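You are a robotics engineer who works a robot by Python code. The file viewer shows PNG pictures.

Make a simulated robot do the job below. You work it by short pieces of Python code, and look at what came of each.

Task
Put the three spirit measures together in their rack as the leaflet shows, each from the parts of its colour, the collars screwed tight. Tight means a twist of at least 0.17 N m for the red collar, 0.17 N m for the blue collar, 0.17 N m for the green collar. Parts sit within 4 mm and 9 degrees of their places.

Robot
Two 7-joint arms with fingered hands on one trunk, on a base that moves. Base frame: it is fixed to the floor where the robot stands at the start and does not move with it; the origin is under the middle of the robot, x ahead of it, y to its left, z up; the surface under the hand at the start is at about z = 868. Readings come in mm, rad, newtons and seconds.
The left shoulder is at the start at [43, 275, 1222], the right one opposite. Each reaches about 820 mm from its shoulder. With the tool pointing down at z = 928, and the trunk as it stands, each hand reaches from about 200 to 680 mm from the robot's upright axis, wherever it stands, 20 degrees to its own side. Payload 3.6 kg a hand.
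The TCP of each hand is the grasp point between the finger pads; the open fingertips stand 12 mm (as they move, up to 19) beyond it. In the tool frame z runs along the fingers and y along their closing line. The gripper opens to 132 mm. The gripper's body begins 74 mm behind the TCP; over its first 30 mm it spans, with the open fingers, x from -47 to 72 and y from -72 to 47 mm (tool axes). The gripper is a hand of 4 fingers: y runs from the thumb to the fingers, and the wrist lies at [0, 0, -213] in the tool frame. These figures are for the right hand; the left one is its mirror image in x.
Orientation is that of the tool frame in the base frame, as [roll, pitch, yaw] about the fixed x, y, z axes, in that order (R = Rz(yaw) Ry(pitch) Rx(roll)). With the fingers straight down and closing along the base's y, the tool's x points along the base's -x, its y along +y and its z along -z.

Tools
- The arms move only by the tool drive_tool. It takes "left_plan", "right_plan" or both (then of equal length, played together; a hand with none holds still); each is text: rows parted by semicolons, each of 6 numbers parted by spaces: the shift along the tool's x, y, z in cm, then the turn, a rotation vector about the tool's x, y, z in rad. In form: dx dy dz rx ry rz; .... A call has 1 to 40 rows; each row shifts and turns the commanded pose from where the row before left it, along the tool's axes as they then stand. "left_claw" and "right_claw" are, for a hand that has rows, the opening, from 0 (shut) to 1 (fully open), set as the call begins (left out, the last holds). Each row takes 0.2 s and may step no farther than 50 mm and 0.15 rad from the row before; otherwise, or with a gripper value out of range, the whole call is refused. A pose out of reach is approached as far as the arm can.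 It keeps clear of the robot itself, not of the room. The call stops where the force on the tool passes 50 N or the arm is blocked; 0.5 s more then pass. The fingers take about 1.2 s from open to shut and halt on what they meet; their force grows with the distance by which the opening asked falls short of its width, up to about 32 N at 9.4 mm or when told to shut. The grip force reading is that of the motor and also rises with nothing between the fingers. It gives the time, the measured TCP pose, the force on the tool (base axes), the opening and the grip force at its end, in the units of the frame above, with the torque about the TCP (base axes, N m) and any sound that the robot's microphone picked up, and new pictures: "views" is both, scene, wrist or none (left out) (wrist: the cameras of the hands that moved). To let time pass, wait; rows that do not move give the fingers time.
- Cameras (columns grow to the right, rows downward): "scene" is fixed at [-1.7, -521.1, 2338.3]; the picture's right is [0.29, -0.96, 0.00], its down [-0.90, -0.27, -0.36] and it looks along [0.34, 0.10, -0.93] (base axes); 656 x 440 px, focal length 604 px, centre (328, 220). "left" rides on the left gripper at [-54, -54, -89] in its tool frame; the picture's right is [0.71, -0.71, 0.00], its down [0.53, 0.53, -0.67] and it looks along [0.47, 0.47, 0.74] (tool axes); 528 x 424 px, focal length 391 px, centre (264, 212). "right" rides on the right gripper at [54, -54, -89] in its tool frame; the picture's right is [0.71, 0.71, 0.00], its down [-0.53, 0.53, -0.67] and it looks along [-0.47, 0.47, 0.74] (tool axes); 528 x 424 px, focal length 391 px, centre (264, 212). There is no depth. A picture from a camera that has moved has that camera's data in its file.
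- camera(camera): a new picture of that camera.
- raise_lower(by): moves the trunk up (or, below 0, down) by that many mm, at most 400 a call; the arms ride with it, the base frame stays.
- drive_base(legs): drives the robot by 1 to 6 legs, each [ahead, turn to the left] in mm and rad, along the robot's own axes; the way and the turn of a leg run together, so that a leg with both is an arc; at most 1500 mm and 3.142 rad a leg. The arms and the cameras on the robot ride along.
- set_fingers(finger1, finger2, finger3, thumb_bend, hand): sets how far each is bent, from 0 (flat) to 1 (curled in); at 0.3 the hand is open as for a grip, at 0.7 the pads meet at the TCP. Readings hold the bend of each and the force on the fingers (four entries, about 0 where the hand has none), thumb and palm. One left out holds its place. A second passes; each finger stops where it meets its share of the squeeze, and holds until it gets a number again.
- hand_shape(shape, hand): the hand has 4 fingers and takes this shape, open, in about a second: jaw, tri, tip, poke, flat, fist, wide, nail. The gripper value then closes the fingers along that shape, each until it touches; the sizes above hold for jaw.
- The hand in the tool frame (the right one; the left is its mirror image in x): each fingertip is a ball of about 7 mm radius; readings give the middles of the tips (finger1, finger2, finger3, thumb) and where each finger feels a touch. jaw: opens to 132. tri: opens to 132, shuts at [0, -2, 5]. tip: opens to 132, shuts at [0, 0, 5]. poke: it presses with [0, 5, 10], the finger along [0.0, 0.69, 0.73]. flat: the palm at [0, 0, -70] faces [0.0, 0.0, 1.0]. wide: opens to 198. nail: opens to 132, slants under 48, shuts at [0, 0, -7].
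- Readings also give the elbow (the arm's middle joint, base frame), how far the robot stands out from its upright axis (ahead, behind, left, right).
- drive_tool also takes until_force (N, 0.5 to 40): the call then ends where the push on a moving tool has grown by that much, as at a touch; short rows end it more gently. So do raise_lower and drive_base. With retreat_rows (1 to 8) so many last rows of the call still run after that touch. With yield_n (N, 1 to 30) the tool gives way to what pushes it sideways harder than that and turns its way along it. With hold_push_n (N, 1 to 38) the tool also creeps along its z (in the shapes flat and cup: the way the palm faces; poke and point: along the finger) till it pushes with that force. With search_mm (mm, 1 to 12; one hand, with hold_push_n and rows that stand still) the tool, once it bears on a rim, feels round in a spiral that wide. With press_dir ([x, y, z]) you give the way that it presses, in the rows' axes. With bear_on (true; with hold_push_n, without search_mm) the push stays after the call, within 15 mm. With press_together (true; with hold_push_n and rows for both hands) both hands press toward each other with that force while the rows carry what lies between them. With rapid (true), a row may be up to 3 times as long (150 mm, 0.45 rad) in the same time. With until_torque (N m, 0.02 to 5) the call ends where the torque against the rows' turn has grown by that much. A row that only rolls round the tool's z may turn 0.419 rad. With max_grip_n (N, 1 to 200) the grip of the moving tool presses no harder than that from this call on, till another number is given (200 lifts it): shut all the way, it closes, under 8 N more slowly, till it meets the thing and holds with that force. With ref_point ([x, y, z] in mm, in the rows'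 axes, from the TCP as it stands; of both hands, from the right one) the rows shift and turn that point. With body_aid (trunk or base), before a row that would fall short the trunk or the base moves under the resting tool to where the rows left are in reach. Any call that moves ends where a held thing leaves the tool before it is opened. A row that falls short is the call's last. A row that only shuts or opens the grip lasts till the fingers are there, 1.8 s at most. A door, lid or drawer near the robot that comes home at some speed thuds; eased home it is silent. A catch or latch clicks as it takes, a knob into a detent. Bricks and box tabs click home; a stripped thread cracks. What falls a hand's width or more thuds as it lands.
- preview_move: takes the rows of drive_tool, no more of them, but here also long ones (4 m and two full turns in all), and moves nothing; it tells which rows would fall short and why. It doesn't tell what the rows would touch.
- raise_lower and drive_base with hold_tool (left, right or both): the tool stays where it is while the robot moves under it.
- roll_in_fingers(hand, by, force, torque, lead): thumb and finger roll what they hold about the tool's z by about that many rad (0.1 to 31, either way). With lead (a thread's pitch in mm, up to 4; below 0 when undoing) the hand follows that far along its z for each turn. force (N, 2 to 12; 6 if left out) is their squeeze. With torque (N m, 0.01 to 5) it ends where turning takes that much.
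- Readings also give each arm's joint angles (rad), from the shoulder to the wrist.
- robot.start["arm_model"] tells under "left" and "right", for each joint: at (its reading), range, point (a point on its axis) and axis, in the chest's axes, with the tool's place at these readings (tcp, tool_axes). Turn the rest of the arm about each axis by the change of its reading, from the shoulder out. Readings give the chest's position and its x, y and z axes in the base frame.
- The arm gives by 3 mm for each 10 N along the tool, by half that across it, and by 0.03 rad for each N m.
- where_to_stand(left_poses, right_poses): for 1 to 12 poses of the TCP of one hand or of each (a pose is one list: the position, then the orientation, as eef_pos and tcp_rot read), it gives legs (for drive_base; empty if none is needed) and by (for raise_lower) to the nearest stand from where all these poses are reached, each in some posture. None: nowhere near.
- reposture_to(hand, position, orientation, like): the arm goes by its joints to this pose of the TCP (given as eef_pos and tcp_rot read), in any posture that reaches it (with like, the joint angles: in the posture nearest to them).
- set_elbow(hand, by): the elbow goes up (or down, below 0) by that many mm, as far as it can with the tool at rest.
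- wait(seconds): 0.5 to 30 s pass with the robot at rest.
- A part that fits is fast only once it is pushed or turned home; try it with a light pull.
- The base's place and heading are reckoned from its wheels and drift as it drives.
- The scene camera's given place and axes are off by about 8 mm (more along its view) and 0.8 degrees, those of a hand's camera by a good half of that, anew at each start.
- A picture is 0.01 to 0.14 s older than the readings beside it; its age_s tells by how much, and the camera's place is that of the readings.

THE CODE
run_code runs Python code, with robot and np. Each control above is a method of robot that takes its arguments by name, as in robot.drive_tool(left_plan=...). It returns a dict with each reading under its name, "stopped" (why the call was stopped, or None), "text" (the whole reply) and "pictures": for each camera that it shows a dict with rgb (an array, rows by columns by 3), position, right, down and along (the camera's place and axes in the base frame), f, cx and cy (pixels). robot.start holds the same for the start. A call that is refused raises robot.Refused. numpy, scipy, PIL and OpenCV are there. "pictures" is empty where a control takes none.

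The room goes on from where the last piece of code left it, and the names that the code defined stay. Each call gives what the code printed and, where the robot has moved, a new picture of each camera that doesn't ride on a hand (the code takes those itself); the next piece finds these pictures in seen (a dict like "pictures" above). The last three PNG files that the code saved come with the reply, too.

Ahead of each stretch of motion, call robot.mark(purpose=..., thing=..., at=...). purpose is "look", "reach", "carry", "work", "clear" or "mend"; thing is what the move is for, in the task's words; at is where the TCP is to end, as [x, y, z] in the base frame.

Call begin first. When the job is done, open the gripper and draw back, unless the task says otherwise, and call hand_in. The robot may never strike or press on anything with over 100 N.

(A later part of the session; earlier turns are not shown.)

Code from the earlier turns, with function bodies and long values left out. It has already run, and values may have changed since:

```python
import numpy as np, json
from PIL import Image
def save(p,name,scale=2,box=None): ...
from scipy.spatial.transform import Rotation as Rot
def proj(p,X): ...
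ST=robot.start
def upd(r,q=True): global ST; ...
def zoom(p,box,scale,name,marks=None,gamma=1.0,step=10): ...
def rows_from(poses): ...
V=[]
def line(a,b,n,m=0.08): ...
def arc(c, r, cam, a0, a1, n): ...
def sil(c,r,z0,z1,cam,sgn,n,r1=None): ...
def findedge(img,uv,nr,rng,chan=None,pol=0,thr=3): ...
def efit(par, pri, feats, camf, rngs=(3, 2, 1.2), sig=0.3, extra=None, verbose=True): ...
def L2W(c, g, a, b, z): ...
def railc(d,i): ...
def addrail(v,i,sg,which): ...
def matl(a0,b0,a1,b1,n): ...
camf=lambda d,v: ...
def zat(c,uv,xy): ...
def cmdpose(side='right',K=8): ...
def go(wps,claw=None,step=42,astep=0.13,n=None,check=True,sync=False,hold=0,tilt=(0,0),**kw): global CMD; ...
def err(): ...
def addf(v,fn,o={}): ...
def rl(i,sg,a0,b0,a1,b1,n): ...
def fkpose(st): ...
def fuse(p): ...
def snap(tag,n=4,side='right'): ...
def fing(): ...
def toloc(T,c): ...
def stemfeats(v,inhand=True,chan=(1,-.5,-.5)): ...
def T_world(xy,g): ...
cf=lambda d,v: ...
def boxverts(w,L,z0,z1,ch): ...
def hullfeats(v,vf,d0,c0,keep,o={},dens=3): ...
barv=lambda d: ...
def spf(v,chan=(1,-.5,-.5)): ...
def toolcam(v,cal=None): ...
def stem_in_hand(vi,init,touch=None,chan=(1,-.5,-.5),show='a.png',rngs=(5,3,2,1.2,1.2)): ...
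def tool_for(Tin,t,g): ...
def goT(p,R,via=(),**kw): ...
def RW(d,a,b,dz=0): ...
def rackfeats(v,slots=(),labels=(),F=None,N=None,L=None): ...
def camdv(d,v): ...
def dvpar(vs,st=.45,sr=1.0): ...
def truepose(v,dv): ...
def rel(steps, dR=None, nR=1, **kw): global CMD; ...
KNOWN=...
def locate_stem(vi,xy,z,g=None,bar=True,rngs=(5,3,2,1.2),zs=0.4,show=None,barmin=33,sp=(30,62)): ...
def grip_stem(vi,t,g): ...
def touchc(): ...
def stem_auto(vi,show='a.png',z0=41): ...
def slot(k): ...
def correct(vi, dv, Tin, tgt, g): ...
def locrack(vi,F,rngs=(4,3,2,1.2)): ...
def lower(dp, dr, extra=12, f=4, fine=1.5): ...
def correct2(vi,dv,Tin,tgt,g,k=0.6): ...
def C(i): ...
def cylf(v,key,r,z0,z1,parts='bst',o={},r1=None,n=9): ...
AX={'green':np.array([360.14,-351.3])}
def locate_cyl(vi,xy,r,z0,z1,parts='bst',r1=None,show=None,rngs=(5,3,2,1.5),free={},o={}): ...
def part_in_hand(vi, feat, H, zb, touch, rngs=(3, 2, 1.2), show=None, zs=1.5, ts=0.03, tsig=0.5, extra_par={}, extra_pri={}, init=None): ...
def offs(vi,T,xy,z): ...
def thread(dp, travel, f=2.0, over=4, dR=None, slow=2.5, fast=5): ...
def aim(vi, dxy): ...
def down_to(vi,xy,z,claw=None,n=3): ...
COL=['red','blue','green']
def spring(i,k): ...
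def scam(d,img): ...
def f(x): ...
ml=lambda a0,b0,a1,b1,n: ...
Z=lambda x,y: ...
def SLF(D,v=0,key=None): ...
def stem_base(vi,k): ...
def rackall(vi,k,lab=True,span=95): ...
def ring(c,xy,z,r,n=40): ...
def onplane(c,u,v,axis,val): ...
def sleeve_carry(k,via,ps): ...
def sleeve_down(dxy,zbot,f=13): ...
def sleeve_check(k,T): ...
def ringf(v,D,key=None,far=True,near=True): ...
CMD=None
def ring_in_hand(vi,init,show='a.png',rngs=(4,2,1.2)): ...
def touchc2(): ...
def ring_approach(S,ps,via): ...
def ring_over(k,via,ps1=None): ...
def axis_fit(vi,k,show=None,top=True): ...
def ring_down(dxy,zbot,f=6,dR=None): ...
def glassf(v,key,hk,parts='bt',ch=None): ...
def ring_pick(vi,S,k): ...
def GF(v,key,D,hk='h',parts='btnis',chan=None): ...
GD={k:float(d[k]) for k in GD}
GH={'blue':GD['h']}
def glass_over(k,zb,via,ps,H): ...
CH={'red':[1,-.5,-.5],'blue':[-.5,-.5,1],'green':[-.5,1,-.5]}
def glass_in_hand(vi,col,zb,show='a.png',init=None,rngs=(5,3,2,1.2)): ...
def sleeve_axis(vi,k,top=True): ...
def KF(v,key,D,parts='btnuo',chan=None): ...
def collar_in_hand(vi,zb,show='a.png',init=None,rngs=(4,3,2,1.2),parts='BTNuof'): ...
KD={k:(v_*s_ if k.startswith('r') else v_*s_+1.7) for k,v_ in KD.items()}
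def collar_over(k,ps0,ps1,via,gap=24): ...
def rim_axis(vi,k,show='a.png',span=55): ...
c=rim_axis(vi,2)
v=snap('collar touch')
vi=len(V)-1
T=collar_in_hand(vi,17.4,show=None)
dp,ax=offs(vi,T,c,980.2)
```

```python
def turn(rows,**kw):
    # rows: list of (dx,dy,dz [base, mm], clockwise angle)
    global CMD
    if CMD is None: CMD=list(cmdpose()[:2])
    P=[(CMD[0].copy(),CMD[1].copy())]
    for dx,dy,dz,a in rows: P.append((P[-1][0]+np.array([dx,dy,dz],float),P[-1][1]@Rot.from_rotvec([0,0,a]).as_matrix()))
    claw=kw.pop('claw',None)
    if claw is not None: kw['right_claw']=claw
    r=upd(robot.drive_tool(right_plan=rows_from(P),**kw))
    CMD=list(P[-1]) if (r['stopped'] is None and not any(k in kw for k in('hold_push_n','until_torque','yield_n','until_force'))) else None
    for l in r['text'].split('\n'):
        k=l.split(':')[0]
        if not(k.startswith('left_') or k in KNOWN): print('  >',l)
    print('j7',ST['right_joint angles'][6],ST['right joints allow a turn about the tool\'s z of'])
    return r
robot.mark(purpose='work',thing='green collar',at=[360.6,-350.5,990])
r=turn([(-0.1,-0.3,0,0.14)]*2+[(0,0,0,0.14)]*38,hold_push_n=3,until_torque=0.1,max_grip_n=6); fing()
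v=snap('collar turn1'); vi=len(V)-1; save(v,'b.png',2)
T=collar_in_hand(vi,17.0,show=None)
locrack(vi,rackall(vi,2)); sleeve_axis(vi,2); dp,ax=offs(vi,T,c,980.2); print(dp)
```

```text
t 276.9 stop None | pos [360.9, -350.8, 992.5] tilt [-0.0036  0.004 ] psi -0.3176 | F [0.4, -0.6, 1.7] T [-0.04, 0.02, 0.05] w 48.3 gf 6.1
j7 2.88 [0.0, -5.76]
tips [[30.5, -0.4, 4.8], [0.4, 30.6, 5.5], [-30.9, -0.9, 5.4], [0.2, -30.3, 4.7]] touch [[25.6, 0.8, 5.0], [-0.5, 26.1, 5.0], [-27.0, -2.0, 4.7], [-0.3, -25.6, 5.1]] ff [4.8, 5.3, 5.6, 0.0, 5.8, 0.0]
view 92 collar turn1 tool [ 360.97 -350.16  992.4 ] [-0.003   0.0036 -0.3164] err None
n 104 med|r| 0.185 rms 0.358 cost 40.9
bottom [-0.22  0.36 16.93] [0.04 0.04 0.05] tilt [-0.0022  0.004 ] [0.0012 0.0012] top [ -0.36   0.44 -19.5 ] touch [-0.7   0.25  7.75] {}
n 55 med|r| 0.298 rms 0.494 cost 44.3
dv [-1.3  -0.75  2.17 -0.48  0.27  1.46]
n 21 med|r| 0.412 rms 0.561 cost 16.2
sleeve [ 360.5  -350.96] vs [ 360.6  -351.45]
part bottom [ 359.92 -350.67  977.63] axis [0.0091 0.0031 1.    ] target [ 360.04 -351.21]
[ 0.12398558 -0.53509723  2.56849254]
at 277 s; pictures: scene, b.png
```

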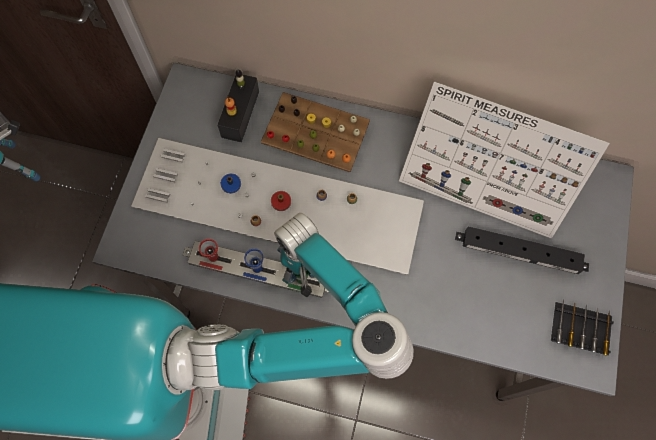

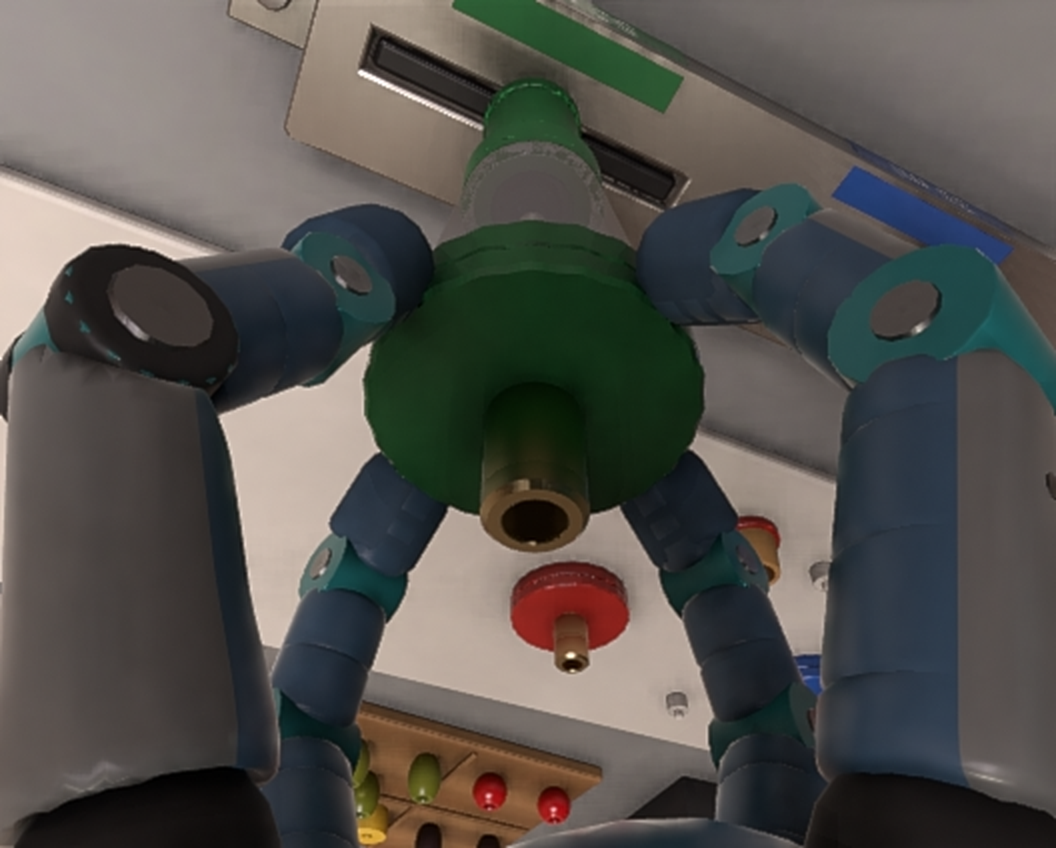

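```python
def regrip(back,grip=6,dxy=(0,0),dz=0):
    n=int(np.ceil(back/0.41))
    r=turn([(0,0,0,0)]+[(dxy[0]/n,dxy[1]/n,dz/n,-back/n)]*n,claw=0.48)
    v=snap('regrip open'); 
    return len(V)-1
vi=regrip(5.65); save(V[vi],'b.png',2)
def collar_free(vi,k,zb,show='a.png',parts='BTNuof'):
    # collar standing on its glass, fitted in the tool frame
    T=part_in_hand(vi,KF(0,None,KD,parts),KD['ht'],zb,np.array([0,0,7.8]),show=show,init=[-.3,.3,zb,0,0],rngs=(6,4,3,2,1.2),tsig=5)
    return T
T=collar_free(vi,2,16.8)
```

```text
t 281.1 stop None | pos [360.3, -350.7, 992.3] tilt [0.0016 0.001 ] psi -0.9496 | F [-0.6, -0.1, 0.4] T [-0.02, 0.01, 0.04] w 63.1 gf 0.0
j7 -2.775 [5.76, -0.175]
view 93 regrip open tool [ 361.08 -349.94  992.37] [ 0.0026  0.     -0.9497] err [0.27 0.34 0.8 ]
n 101 med|r| 0.283 rms 0.37 cost 46.4
bottom [ 0.79  0.28 15.99] [0.04 0.04 0.05] tilt [-0.0041  0.0011] [0.0012 0.0012] top [  0.75   0.43 -20.44] touch [0.  0.  7.8] {}
at 281 s; pictures: scene, b.png, a.png
```

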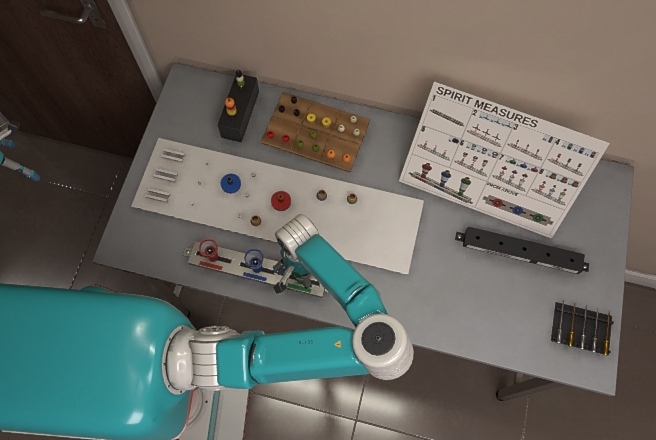

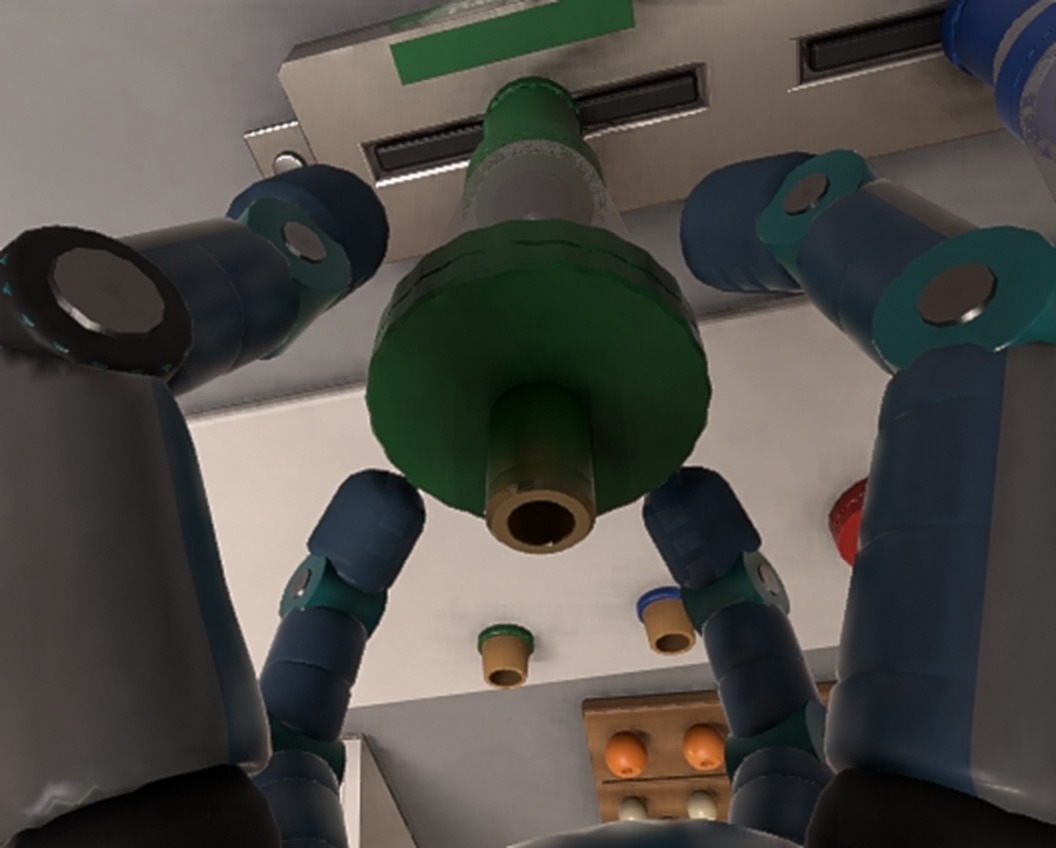

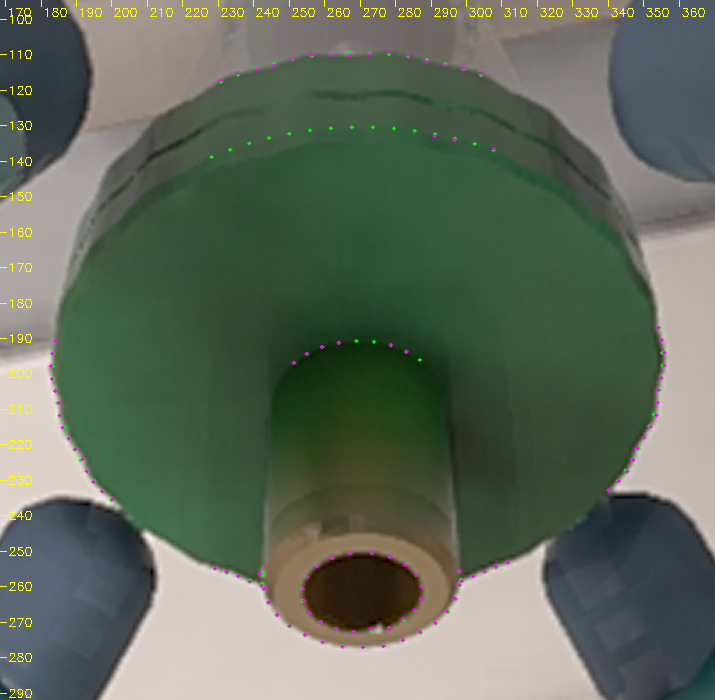

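```python
locrack(93,rackall(93,2)); sleeve_axis(93,2); dp,ax=offs(93,T,c,980.2); print(dp)
# height of collar over the glass base, straight from the pixels
def base_edge(vi,T):
    tc=toolcam(V[vi]); cam=toloc(T,tc)
    F=[(0,lambda d,c:arc([*d['c'],-d['L']],GD['rb'],c,118,150,9),{}),(0,lambda d,c:arc([*d['c'],-d['L']],GD['rb'],c,210,242,9),{})]
    return cam
a=zoom(V[91],(205,25,330,130),5,None,None,0.7); b=zoom(V[93],(205,25,330,130),5,None,None,0.7)
Image.fromarray(np.hstack([a,b])).save('a.png')
```

```text
n 38 med|r| 0.163 rms 0.374 cost 17.0
dv [ 0.16 -0.87 -1.15 -0.4  -0.07  0.18]
n 21 med|r| 0.585 rms 0.669 cost 20.9
sleeve [ 361.26 -351.67] vs [ 360.6  -351.45]
part bottom [ 361.04 -349.98  975.24] axis [0.0018 0.0004 1.    ] target [ 360.04 -351.21]
[-0.9990937  -1.2250553   4.96349376]
at 281 s; pictures: a.png
```

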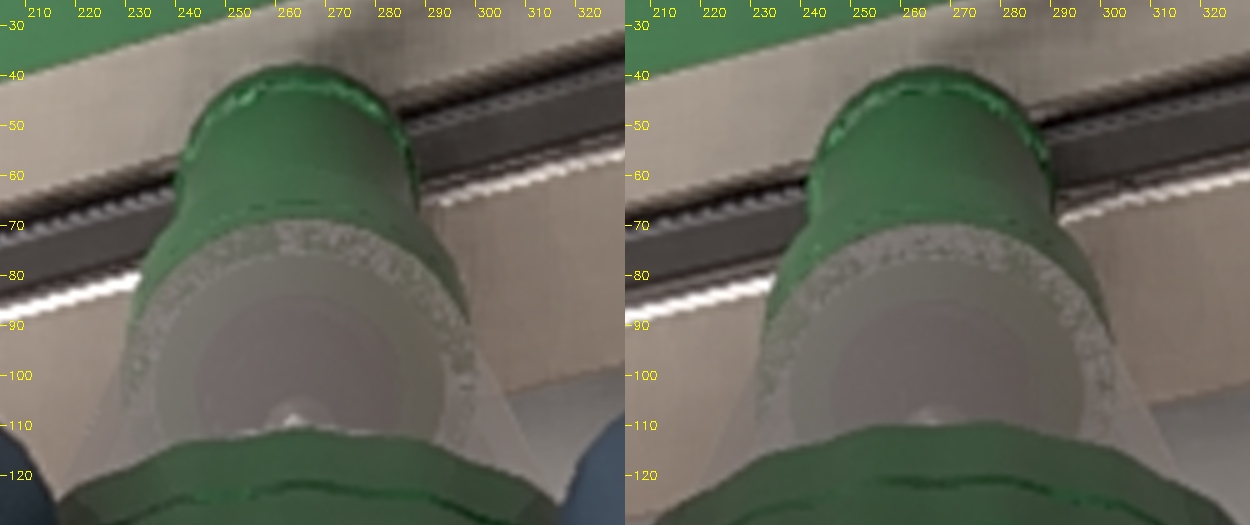

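```python
sh=V[93]['tR']@np.r_[T[0][:2]-[-.35,.35],0]*0.6; print(sh)
r=rel([(sh[0],sh[1],0.3)],claw=0,max_grip_n=6); fing()
r=turn([(0,0,0,0.14)]*40,hold_push_n=3,until_torque=0.1); fing()
v=snap('collar turn2'); vi=len(V)-1; save(v,'b.png',2)
T=collar_in_hand(vi,16.0,show=None)
```

```text
[-0.43145693  0.5332085  -0.00010499]
t 282.6 stop None | pos [360.9, -349.5, 992.0] tilt [0.0016 0.001 ] psi -0.9516 | F [-0.5, 0.7, 0.1] T [-0.01, -0.05, 0.0] w 48.1 gf 6.0
tips [[30.1, 0.1, 5.0], [0.5, 30.9, 4.8], [-31.1, 0.0, 4.2], [-0.4, -30.2, 4.9]] touch [[25.9, -1.0, 5.5], [-0.1, 27.2, 4.8], [-26.1, 0.6, 4.8], [0.4, -25.4, 4.6]] ff [5.5, 5.2, 5.0, 0.0, 5.9, 0.0]
t 291.1 stop None | pos [361.5, -351.1, 988.8] tilt [-0.0026 -0.004 ] psi -0.2656 | F [-0.2, 0.1, 2.5] T [0.0, 0.04, 0.07] w 48.1 gf 5.8
j7 2.838 [0.175, -5.76]
tips [[30.1, 0.1, 5.0], [0.5, 30.9, 4.8], [-31.1, 0.0, 4.2], [-0.4, -30.2, 4.9]] touch [[26.2, -1.0, 4.5], [0.4, 26.2, 4.9], [-26.3, 0.5, 4.6], [1.2, -26.6, 5.3]] ff [5.5, 5.6, 4.8, 0.1, 6.2, 0.0]
view 94 collar turn2 tool [ 361.07 -350.64  988.93] [-0.0015 -0.0046 -0.266 ] err None
n 102 med|r| 0.245 rms 0.385 cost 46.6
bottom [ 0.24  0.44 15.25] [0.04 0.04 0.05] tilt [-0.0033  0.0055] [0.0013 0.0012] top [  0.04   0.57 -21.18] touch [-0.05 -0.2   7.62] {}
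at 291 s; pictures: scene, b.png
```

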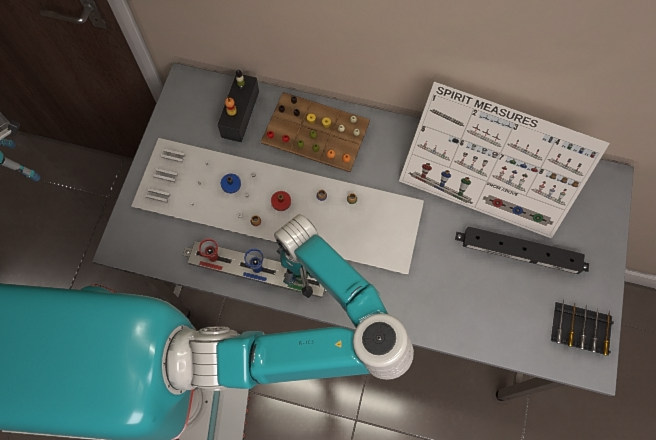

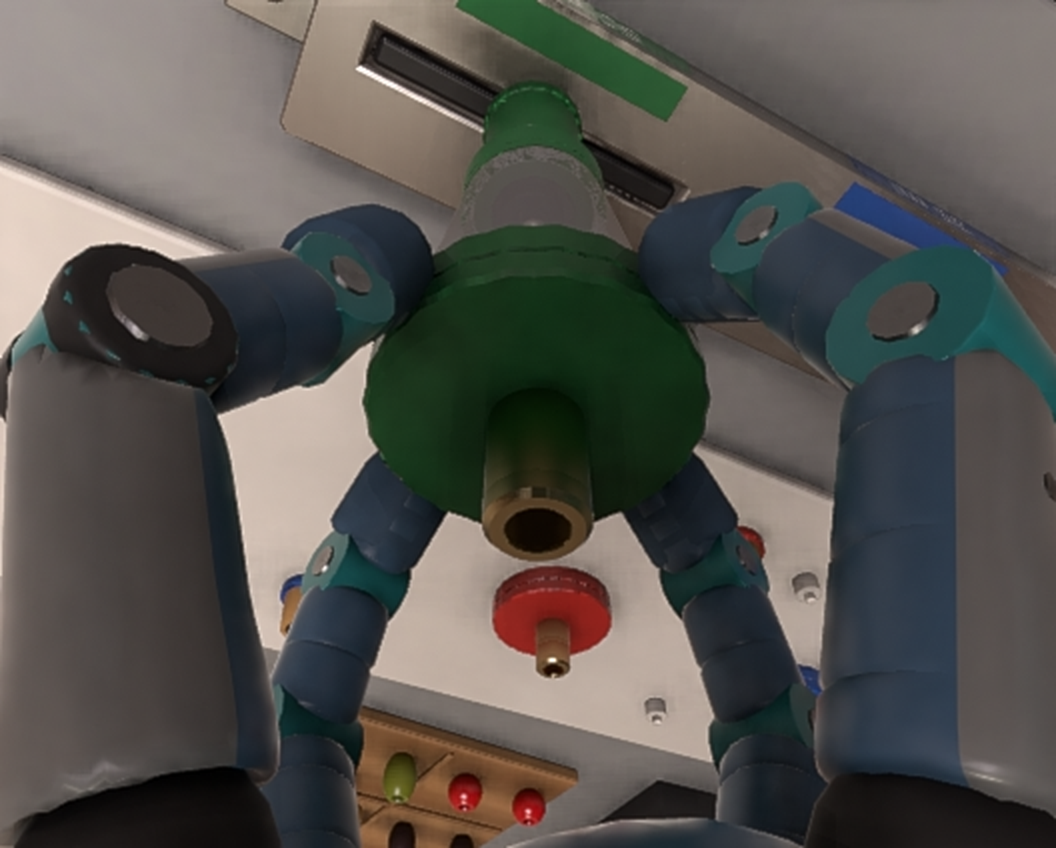

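```python
vi=regrip(5.6,dz=1.0)
T=collar_free(vi,2,16.0,show=None)
sh=V[vi]['tR']@np.r_[T[0][:2]-[-.35,.35],0]*0.6; print(sh)
r=rel([(sh[0],sh[1],0)],claw=0,max_grip_n=6); fing()
r=turn([(0,0,0,0.12)]*40,hold_push_n=3,until_torque=0.1); fing()
v=snap('collar turn3'); vi=len(V)-1; save(v,'b.png',2)
T=collar_in_hand(vi,16.0,show=None)
```

```text
t 295.4 stop None | pos [360.0, -351.1, 989.8] tilt [0.0006 0.001 ] psi -0.9466 | F [-0.8, 0.1, -0.4] T [0.01, -0.01, 0.0] w 62.9 gf 0.1
j7 -2.773 [5.76, -0.175]
view 95 regrip open tool [ 360.9 -350.4  989.6] [ 0.0007  0.0009 -0.9462] err [ 0.44 -0.26  0.7 ]
n 104 med|r| 0.207 rms 0.368 cost 44.6
bottom [ 0.29  0.2  15.7 ] [0.04 0.04 0.05] tilt [-0.0001 -0.0037] [0.0012 0.0012] top [  0.43   0.21 -20.73] touch [0.  0.  7.8] {}
[-0.29632259  0.26101545  0.00027128]
t 296.6 stop None | pos [360.3, -350.6, 989.0] tilt [-0.0004  0.003 ] psi -0.9506 | F [-0.4, -0.2, 0.3] T [0.0, 0.01, 0.0] w 48.5 gf 6.0
tips [[29.9, 0.2, 4.9], [0.2, 31.0, 5.1], [-31.0, 0.0, 5.7], [0.2, -30.1, 4.8]] touch [[25.7, 0.5, 4.3], [0.0, 25.8, 5.6], [-25.6, -0.9, 5.5], [-0.8, -26.3, 5.2]] ff [5.4, 5.3, 5.3, 0.0, 5.0, 0.0]
t 305.1 stop None | pos [361.0, -349.2, 987.2] tilt [-0.0016 -0.003 ] psi 0.5286 | F [-0.5, -0.7, 2.1] T [0.0, -0.01, 0.01] w 49.2 gf 5.4
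j7 2.047 [0.873, -5.061]
tips [[31.0, 0.3, 4.6], [0.2, 31.0, 5.1], [-30.4, -0.3, 5.3], [0.2, -30.1, 4.8]] touch [[26.2, 0.9, 5.1], [0.3, 25.6, 5.7], [-26.2, -1.8, 4.8], [-1.1, -25.7, 5.4]] ff [5.0, 5.3, 5.6, 0.1, 5.5, 0.0]
view 96 collar turn3 tool [ 360.63 -348.23  987.7 ] [-0.0003 -0.0039  0.5283] err None
n 105 med|r| 0.242 rms 0.425 cost 55.6
bottom [ 0.31  0.13 14.73] [0.04 0.04 0.05] tilt [-0.001  -0.0033] [0.0012 0.0012] top [  0.42   0.17 -21.7 ] touch [ 0.   -0.05  8.05] {}
at 305 s; pictures: scene, b.png
```

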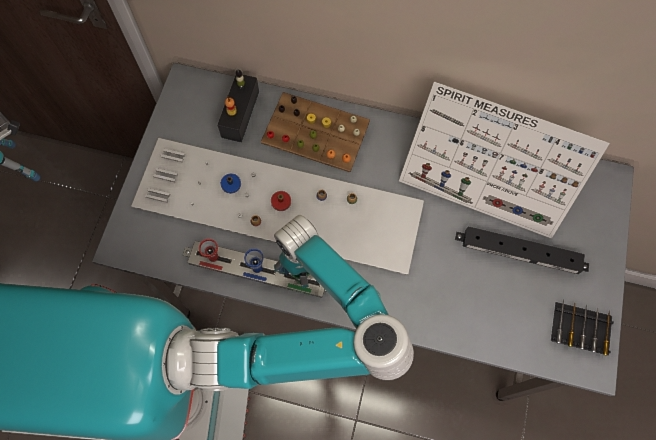

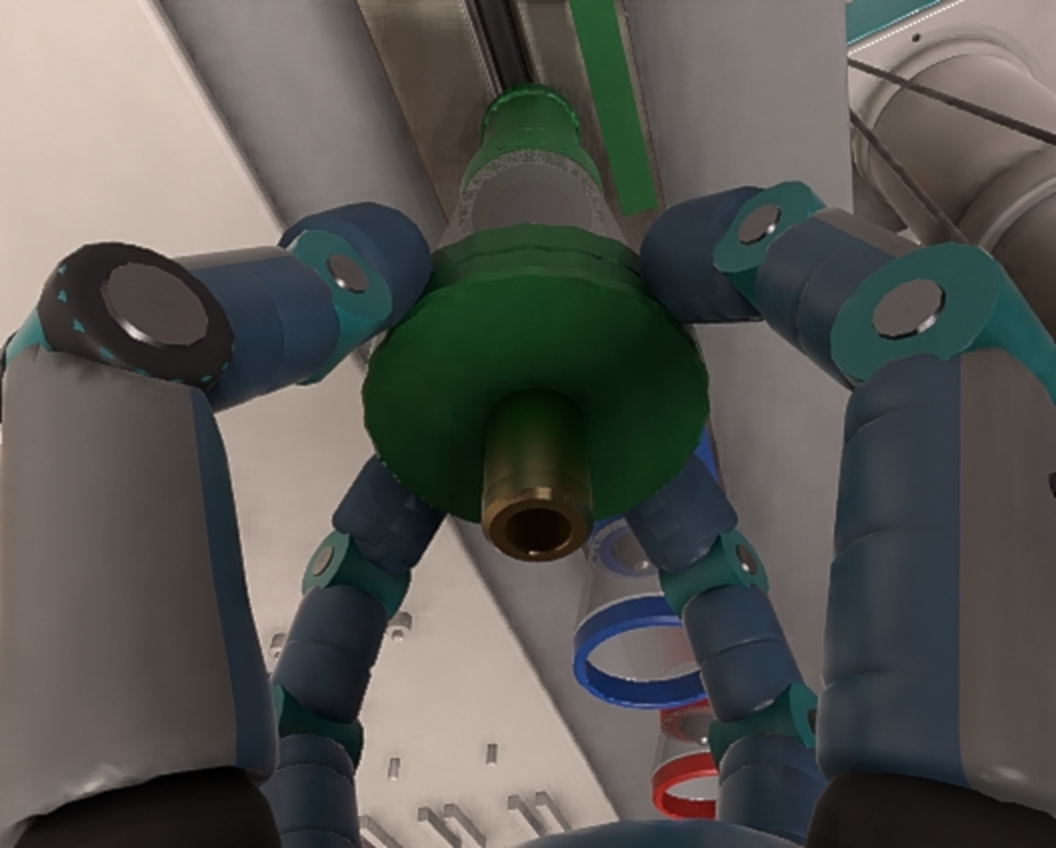

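```python
for vi in (91,92,93,94,95,96):
    zb={91:17,92:16.9,93:16,94:15.3,95:15.7,96:14.7}[vi]
    import io,contextlib
    with contextlib.redirect_stdout(io.StringIO()):
        T=collar_free(vi,2,zb,show=None)
    tc=toolcam(V[vi]); cam=toloc(T,tc)
    # glass base: top edge of its band (near side), band sides, sleeve foot
    ax=lambda d,z:[d['k'][0]*z,d['k'][1]*z,-z]
    F=[(0,lambda d,c:arc(ax(d,d['L']),GD['rb'],c,105,135,9),dict(chan=CH['green'])),(0,lambda d,c:arc(ax(d,d['L']),GD['rb'],c,225,255,9),dict(chan=CH['green'])),
       (0,lambda d,c:arc(ax(d,d['L']+36.2),12.77,c,125,235,25),{}),
       (0,lambda d,c:arc(ax(d,d['L']-d['e']),d['re'],c,110,250,31),dict(chan=CH['green']))]
    par=dict(L=977.6-909.8-(vi-90)*.8,k=np.zeros(2),e=9.,re=15.6); pri=dict(L=(par['L'],3),k=(0,.02),e=(9,2),re=(15.6,1))
    d,info=efit(par,pri,F,lambda d,v:cam,rngs=(4,3,2,1.2),verbose=False)
    print(vi,T[0].round(2),{k:np.round(x,3) for k,x in d.items()},np.round(info['sd']['L'],2),[len(x) for x in info['r']])
    if vi in(93,96): zoom(V[vi],(215,25,320,125),6,'a.png' if vi==93 else 'b.png',info['marks'][0],0.7)
```

```text
91 [-0.57  0.31 17.  ] {'L': np.float64(68.663), 'k': array([0.002, 0.005]), 'e': np.float64(11.437), 're': np.float64(15.313)} 0.92 [1, 9, 25, 21]
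92 [-0.22  0.36 16.93] {'L': np.float64(65.579), 'k': array([0.   , 0.004]), 'e': np.float64(11.432), 're': np.float64(15.567)} 0.64 [9, 9, 24, 26]
93 [ 0.79  0.28 15.99] {'L': np.float64(66.187), 'k': array([0.004, 0.005]), 'e': np.float64(11.332), 're': np.float64(15.376)} 0.88 [0, 9, 25, 19]
94 [ 0.24  0.44 15.25] {'L': np.float64(63.355), 'k': array([0.002, 0.002]), 'e': np.float64(10.783), 're': np.float64(15.366)} 0.62 [9, 9, 24, 27]
95 [ 0.29  0.2  15.7 ] {'L': np.float64(63.865), 'k': array([0.002, 0.003]), 'e': np.float64(10.967), 're': np.float64(15.371)} 0.66 [5, 9, 25, 24]
96 [ 0.31  0.13 14.73] {'L': np.float64(62.312), 'k': array([-0.   , -0.001]), 'e': np.float64(11.684), 're': np.float64(15.589)} 0.55 [9, 9, 25, 28]
at 305 s; pictures: a.png, b.png
```

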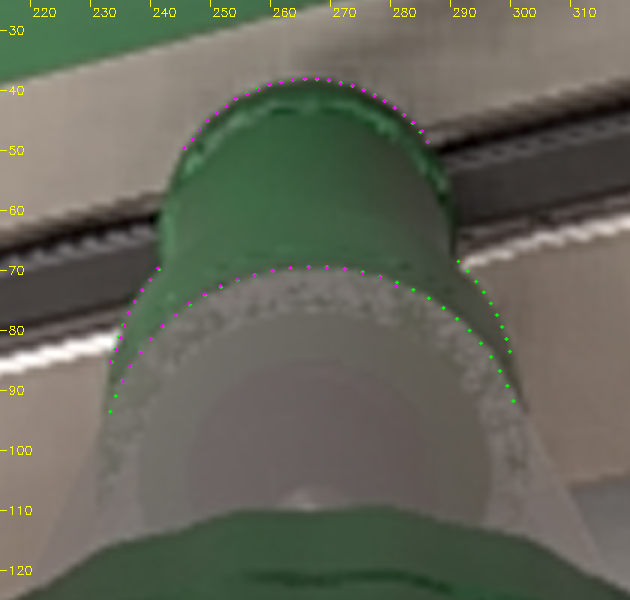

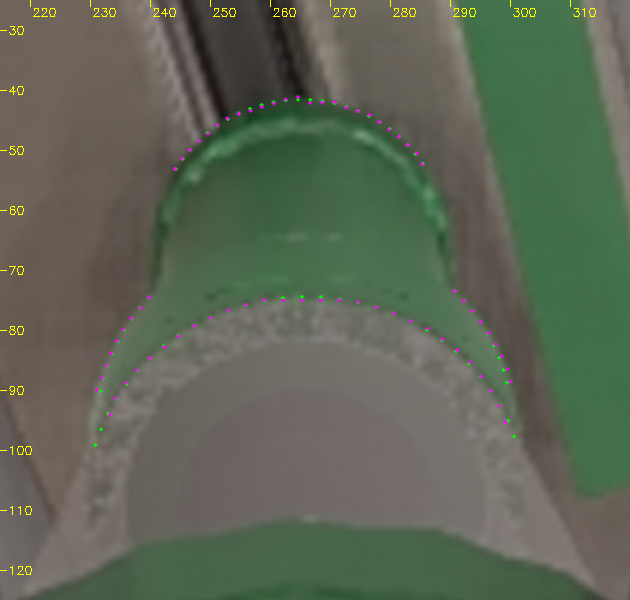

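```python
def collar_gap(vi,k,zb,L0,show=None):
    with contextlib.redirect_stdout(io.StringIO()):
        T=collar_free(vi,k,zb,show=None)
    cam=toloc(T,toolcam(V[vi])); o=dict(chan=CH[COL[k]])
    ax=lambda d,z:[d['k'][0]*z,d['k'][1]*z,-z]
    F=[(0,lambda d,c:arc(ax(d,d['L']),GD['rb'],c,105,135,9),o),(0,lambda d,c:arc(ax(d,d['L']),GD['rb'],c,225,255,9),o),
       (0,lambda d,c:arc(ax(d,d['L']+36.2),12.77,c,125,235,25),{}),
       (0,lambda d,c:arc(ax(d,d['L']-11.3),15.45,c,110,250,31),o)]
    par=dict(L=L0,k=np.zeros(2)); pri=dict(L=(L0,3),k=(0,.01))
    d,info=efit(par,pri,F,lambda d,v:cam,rngs=(4,3,2,1.2),verbose=False)
    print(vi,T[0].round(2),T[1][:,2].round(4),{k_:np.round(x,3) for k_,x in d.items()},np.round(info['sd']['L'],2),[len(x) for x in info['r']],'engaged',round(GH[COL[k]]-d['L'],2))
    if show: zoom(V[vi],(205,25,330,150),6,show,info['marks'][0],0.7)
    return T,d
for vi in (91,92,93,94,95,96): collar_gap(vi,2,{91:17,92:16.9,93:16,94:15.3,95:15.7,96:14.7}[vi],68.5-(vi-91)*1.2)
a=[zoom(V[i],(175,100,360,290),3.5,None,None,0.5) for i in (95,96)]
Image.fromarray(np.hstack(a)).save('a.png')
r=robot.wait(seconds=1.0); print([l for l in r['text'].split('\n') if l.startswith('right') and ('orce' in l or 'orque' in l)])
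```

```text
91 [-0.57  0.31 17.  ] [-0.0004  0.0062 -1.    ] {'L': np.float64(67.733), 'k': array([0.   , 0.004])} 0.18 [0, 9, 25, 21] engaged 2.67
92 [-0.22  0.36 16.93] [-0.0041  0.0022 -1.    ] {'L': np.float64(65.977), 'k': array([0.001, 0.005])} 0.18 [9, 9, 23, 26] engaged 4.42
93 [ 0.79  0.28 15.99] [-0.0011  0.0041 -1.    ] {'L': np.float64(65.764), 'k': array([0.003, 0.004])} 0.19 [0, 9, 25, 19] engaged 4.64
94 [ 0.24  0.44 15.25] [-0.0055  0.0033 -1.    ] {'L': np.float64(63.822), 'k': array([0.003, 0.003])} 0.16 [9, 9, 24, 26] engaged 6.58
95 [ 0.29  0.2  15.7 ] [ 0.0037  0.0001 -1.    ] {'L': np.float64(64.027), 'k': array([0.002, 0.004])} 0.17 [5, 9, 25, 23] engaged 6.37
96 [ 0.31  0.13 14.73] [ 0.0033  0.001  -1.    ] {'L': np.float64(62.341), 'k': array([-0.   , -0.001])} 0.17 [9, 9, 25, 28] engaged 8.06
['right_ft_force: [-1.0, 0.2, 1.2]', 'right_mean force: [0.1, 0.05, 2.35]', 'right_wrist_torque: [0.0, -0.03, 0.02]', 'right_gripper_force: 5.8', 'right_finger forces: [5.0, 5.2, 5.6, 0.1, 5.4, 0.0]']
at 306 s; pictures: scene, a.png
```

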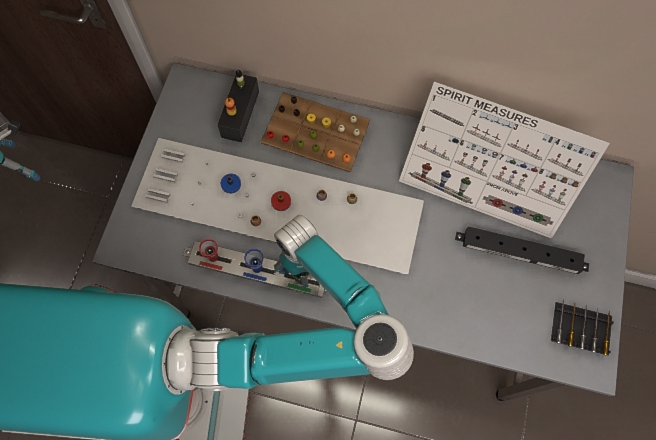

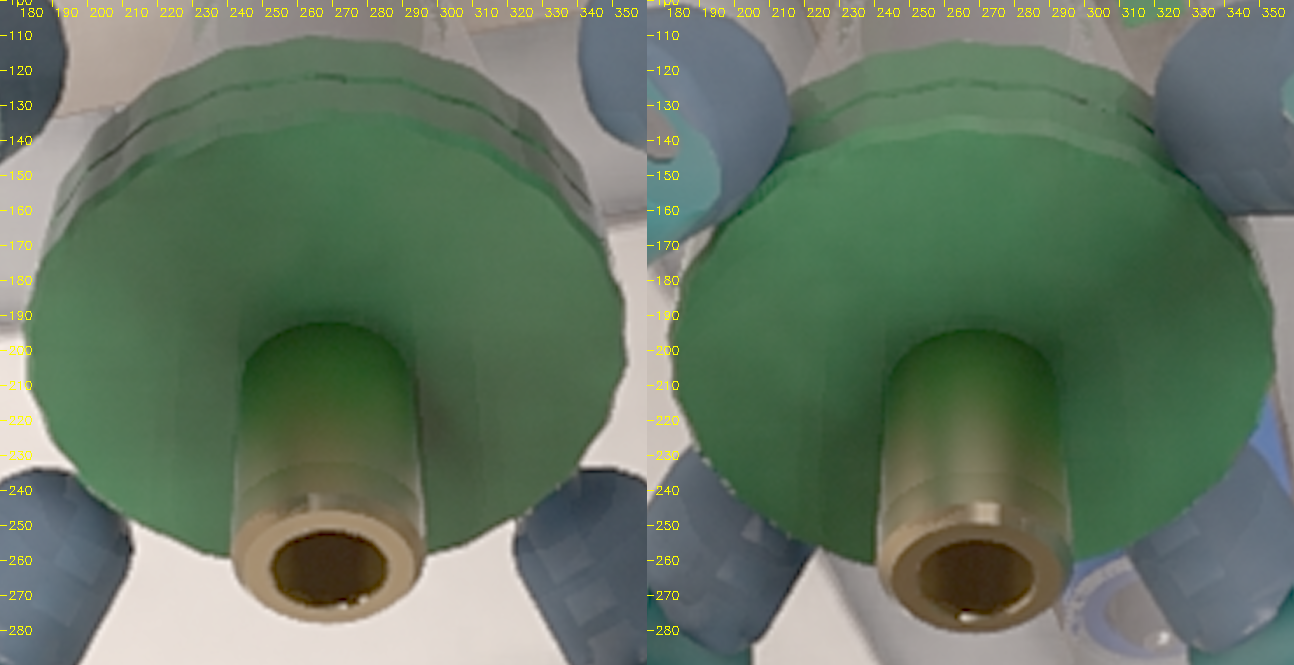

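```python
r=turn([(0,-0.1,0,0.1)]*8,hold_push_n=3,until_torque=0.1); fing()
v=snap('collar turn3b'); vi=len(V)-1
collar_gap(vi,2,14.7,62);
```

```text
t 308.2 stop None | pos [360.2, -350.4, 987.0] tilt [-0.0036 -0.003 ] psi -0.2686 | F [0.3, -0.4, 3.0] T [-0.04, -0.05, 0.04] w 48.7 gf 6.0
j7 2.841 [0.175, -5.76]
tips [[31.0, 0.3, 4.6], [0.2, 31.0, 5.1], [-30.4, -0.3, 5.3], [0.2, -30.1, 4.8]] touch [[25.7, 1.2, 4.9], [0.4, 25.6, 4.5], [-26.3, -1.0, 4.7], [-1.3, -26.2, 5.0]] ff [5.5, 5.5, 5.8, 0.1, 5.1, 0.0]
view 97 collar turn3b tool [ 360.27 -350.46  986.97] [-0.0028 -0.0039 -0.2683] err None
97 [ 0.35  0.24 14.79] [ 0.0039 -0.0081 -1.    ] {'L': np.float64(62.066), 'k': array([0.002, 0.001])} 0.16 [9, 9, 25, 27] engaged 8.33
at 308 s; pictures: scene
```

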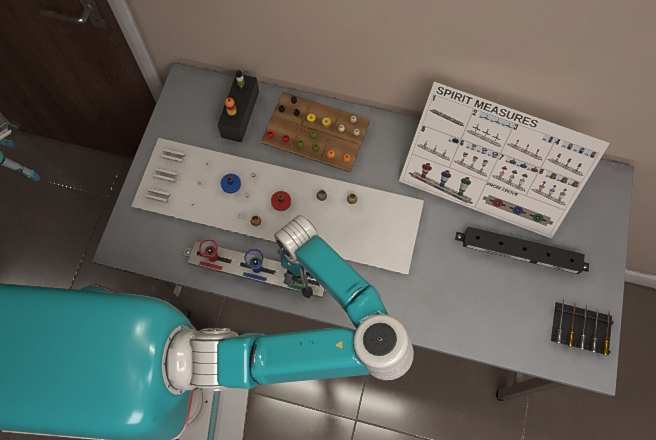

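```python
vi=regrip(5.6,dz=1.3)
T,d=collar_gap(vi,2,16.0,62)
sh=V[vi]['tR']@np.r_[T[0][:2]-[-.1,.35],0]*0.6; print(sh)
r=rel([(sh[0],sh[1],0)],claw=0,max_grip_n=6); fing()
r=turn([(0,0,0,0.14)]*40,hold_push_n=3,until_torque=0.1); fing()
v=snap('collar turn4'); vi=len(V)-1; save(v,'b.png',2)
collar_gap(vi,2,15.5,61);
```

```text
t 312.5 stop None | pos [360.9, -350.6, 987.9] tilt [-0.0026 -0.001 ] psi -0.9516 | F [-0.2, -0.1, 0.0] T [-0.01, 0.02, 0.01] w 62.5 gf 0.0
j7 -2.759 [5.76, -0.175]
view 98 regrip open tool [ 360.52 -350.61  988.35] [-0.0026 -0.0018 -0.9527] err [0.65 0.25 1.1 ]
98 [ 0.72  0.9  15.54] [-0.0019 -0.0026 -1.    ] {'L': np.float64(62.046), 'k': array([0.004, 0.003])} 0.17 [4, 9, 25, 22] engaged 8.35
[-0.0145293   0.59487719 -0.0017427 ]
t 313.6 stop None | pos [360.3, -350.9, 986.9] tilt [-0.0036 -0.001 ] psi -0.9586 | F [-0.1, -1.0, -0.9] T [0.02, 0.02, 0.02] w 49.1 gf 5.8
tips [[31.3, -0.2, 5.7], [0.0, 30.0, 5.1], [-29.8, 0.8, 5.2], [-0.1, -29.9, 5.4]] touch [[25.9, -0.4, 4.8], [-1.4, 27.1, 4.9], [-26.1, -0.1, 5.5], [1.0, -26.3, 5.5]] ff [4.4, 4.1, 4.2, 0.1, 4.0, 0.1]
t 317.2 stop stopped in row 15 (right hand): the torque grew by the amount asked; the commanded pose is now the measured one | pos [360.5, -350.5, 985.1] tilt [-0.0046 -0.001 ] psi -2.9176 | F [-0.2, 0.9, 2.1] T [0.04, -0.02, -0.05] w 49.1 gf 6.1
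  > stopped in row 15 (right hand): the torque grew by the amount asked; the commanded pose is now the measured one
j7 -0.801 [3.665, -2.094]
tips [[31.3, -0.2, 5.7], [0.0, 30.0, 5.1], [-29.8, 0.8, 5.2], [-0.1, -29.9, 5.4]] touch [[26.3, 0.4, 5.0], [-0.2, 26.5, 4.1], [-26.1, -0.5, 5.1], [0.4, -25.8, 4.9]] ff [6.0, 5.3, 5.7, 0.0, 5.5, 0.0]
view 99 collar turn4 tool [ 359.57 -350.08  985.34] [-0.0045 -0.0016  3.3662] err None
99 [ 0.57  0.36 13.82] [-0.0064 -0.0024 -1.    ] {'L': np.float64(62.361), 'k': array([0.001, 0.005])} 0.17 [9, 8, 25, 22] engaged 8.04
at 317 s; pictures: scene, b.png
```

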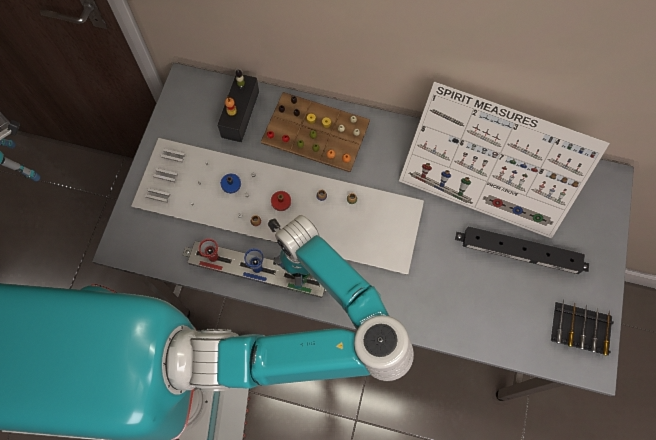

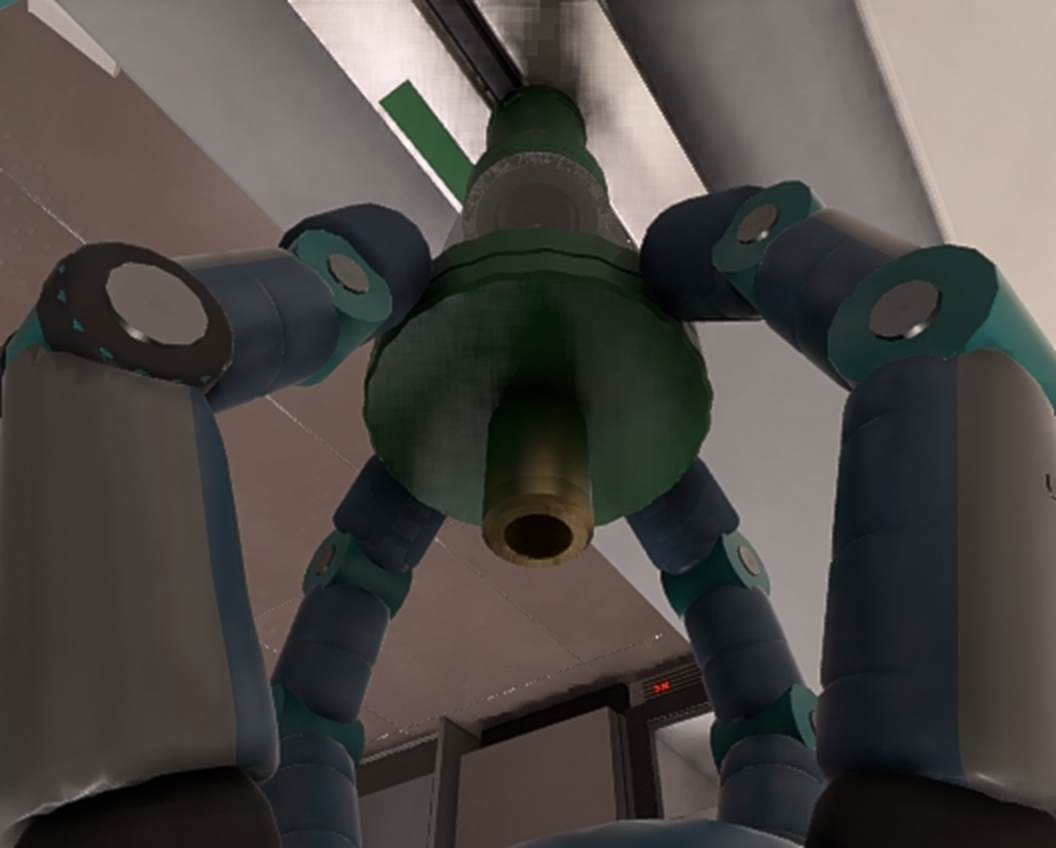

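```python
r=turn([(0,0,0,0.025)]*32,until_torque=0.29,max_grip_n=8); fing()
v=snap('collar tight'); vi=len(V)-1; save(v,'b.png',2)
collar_gap(vi,2,14,61.5);
ts=[robot.camera(camera='right').get('right_wrist_torque') for _ in range(8)]; print(ts)
```

```text
t 324.4 stop None | pos [360.0, -349.9, 985.1] tilt [-0.0016 -0.007 ] psi 2.5796 | F [0.7, -1.0, 1.4] T [0.04, 0.0, 0.14] w 49.2 gf 7.7
j7 -0.01 [2.967, -2.967]
tips [[29.6, 0.2, 5.2], [0.0, 30.0, 5.1], [-29.8, 0.8, 5.2], [-0.1, -29.9, 5.4]] touch [[25.9, 0.1, 4.7], [-0.8, 26.6, 4.6], [-26.6, 0.0, 5.3], [1.2, -25.4, 5.2]] ff [7.2, 7.4, 6.6, 0.0, 7.8, 0.0]
view 100 collar tight tool [ 359.32 -349.22  985.26] [-0.001  -0.0067  2.5786] err None
100 [ 0.6   0.36 13.8 ] [-0.0101  0.0009 -0.9999] {'L': np.float64(61.679), 'k': array([0.   , 0.002])} 0.15 [9, 9, 25, 26] engaged 8.72
[None, None, None, None, None, None, None, None]
at 324 s; pictures: scene, b.png
```

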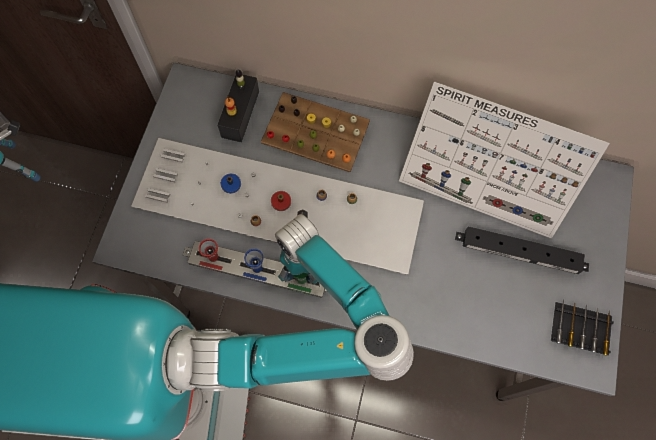

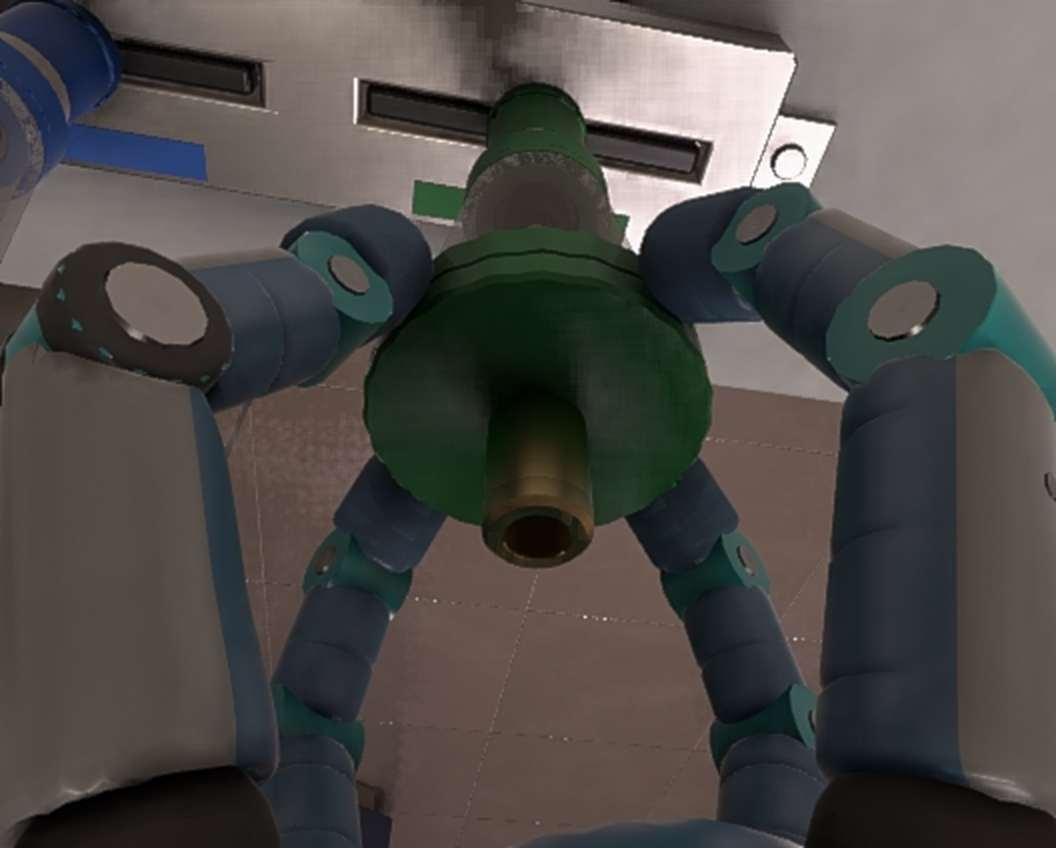

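```python
def tq(n=5):
    global ST
    ts=[]
    for _ in range(n):
        r=robot.wait(seconds=0.5); ts.append(r['right_wrist_torque'])
    ST=r; ts=np.array(ts); print('Tz',ts[:,2],'mean',ts.mean(0).round(3)); return ts[:,2].mean()
tq(4)
def knurl(vi,T):
    cam=toloc(T,toolcam(V[vi])); im=np.asarray(V[vi]['rgb'],float)
    out=[]
    for (a0,a1,z) in((155,205,KD['hb']),(60,100,KD['h']),(-100,-60,KD['h'])):
        P,P2=arc([0,0,z],KD['r'],cam,a0,a1,int(abs(a1-a0))+1); uv=proj(cam,P); t=proj(cam,P2)-uv; t/=np.linalg.norm(t,axis=1)[:,None]; nr=np.stack([-t[:,1],t[:,0]],1)
        e,ok=findedge(im,uv,nr,3,CH['green'],0,1); dv=((e-uv)*nr).sum(1); an=np.radians(np.linspace(a0,a1,len(dv)))
        out.append((an[ok],dv[ok]))
    return out
for vi in (98,99,100):
    with contextlib.redirect_stdout(io.StringIO()): T=collar_free(vi,2,14.5,show=None)
    o=knurl(vi,T)
    for N in (18,20,24):
        ph=[]
        for an,dv in o:
            A=np.stack([np.cos(N*an),np.sin(N*an),np.ones_like(an),an-an.mean(),(an-an.mean())**2],1); x=np.linalg.lstsq(A,dv,rcond=None)[0]; ph.append((round(np.hypot(x[0],x[1]),2),round(np.degrees(np.arctan2(x[1],x[0])))))
        print(vi,N,ph)
a=[zoom(V[i],(175,100,360,290),3.5,None,None,0.5) for i in (99,100)]
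Image.fromarray(np.hstack(a)).save('a.png')
```

```text
Tz [0.11 0.13 0.12 0.08] mean [ 0.022 -0.045  0.11 ]
98 18 [(np.float64(0.17), -81), (np.float64(0.13), 107), (np.float64(0.3), -1)]
98 20 [(np.float64(0.34), -71), (np.float64(0.23), -51), (np.float64(0.37), -137)]
98 24 [(np.float64(0.53), -66), (np.float64(0.47), -71), (np.float64(0.36), -71)]
99 18 [(np.float64(0.12), -50), (np.float64(0.37), 127), (np.float64(0.21), 104)]
99 20 [(np.float64(0.29), -67), (np.float64(0.43), -63), (np.float64(0.3), -76)]
99 24 [(np.float64(0.53), -76), (np.float64(0.4), -85), (np.float64(0.37), -62)]
100 18 [(np.float64(0.12), -43), (np.float64(0.39), 168), (np.float64(0.16), 91)]
100 20 [(np.float64(0.33), -45), (np.float64(0.53), -24), (np.float64(0.34), -77)]
100 24 [(np.float64(0.57), -50), (np.float64(0.55), -63), (np.float64(0.47), -45)]
at 326 s; pictures: scene, a.png
```

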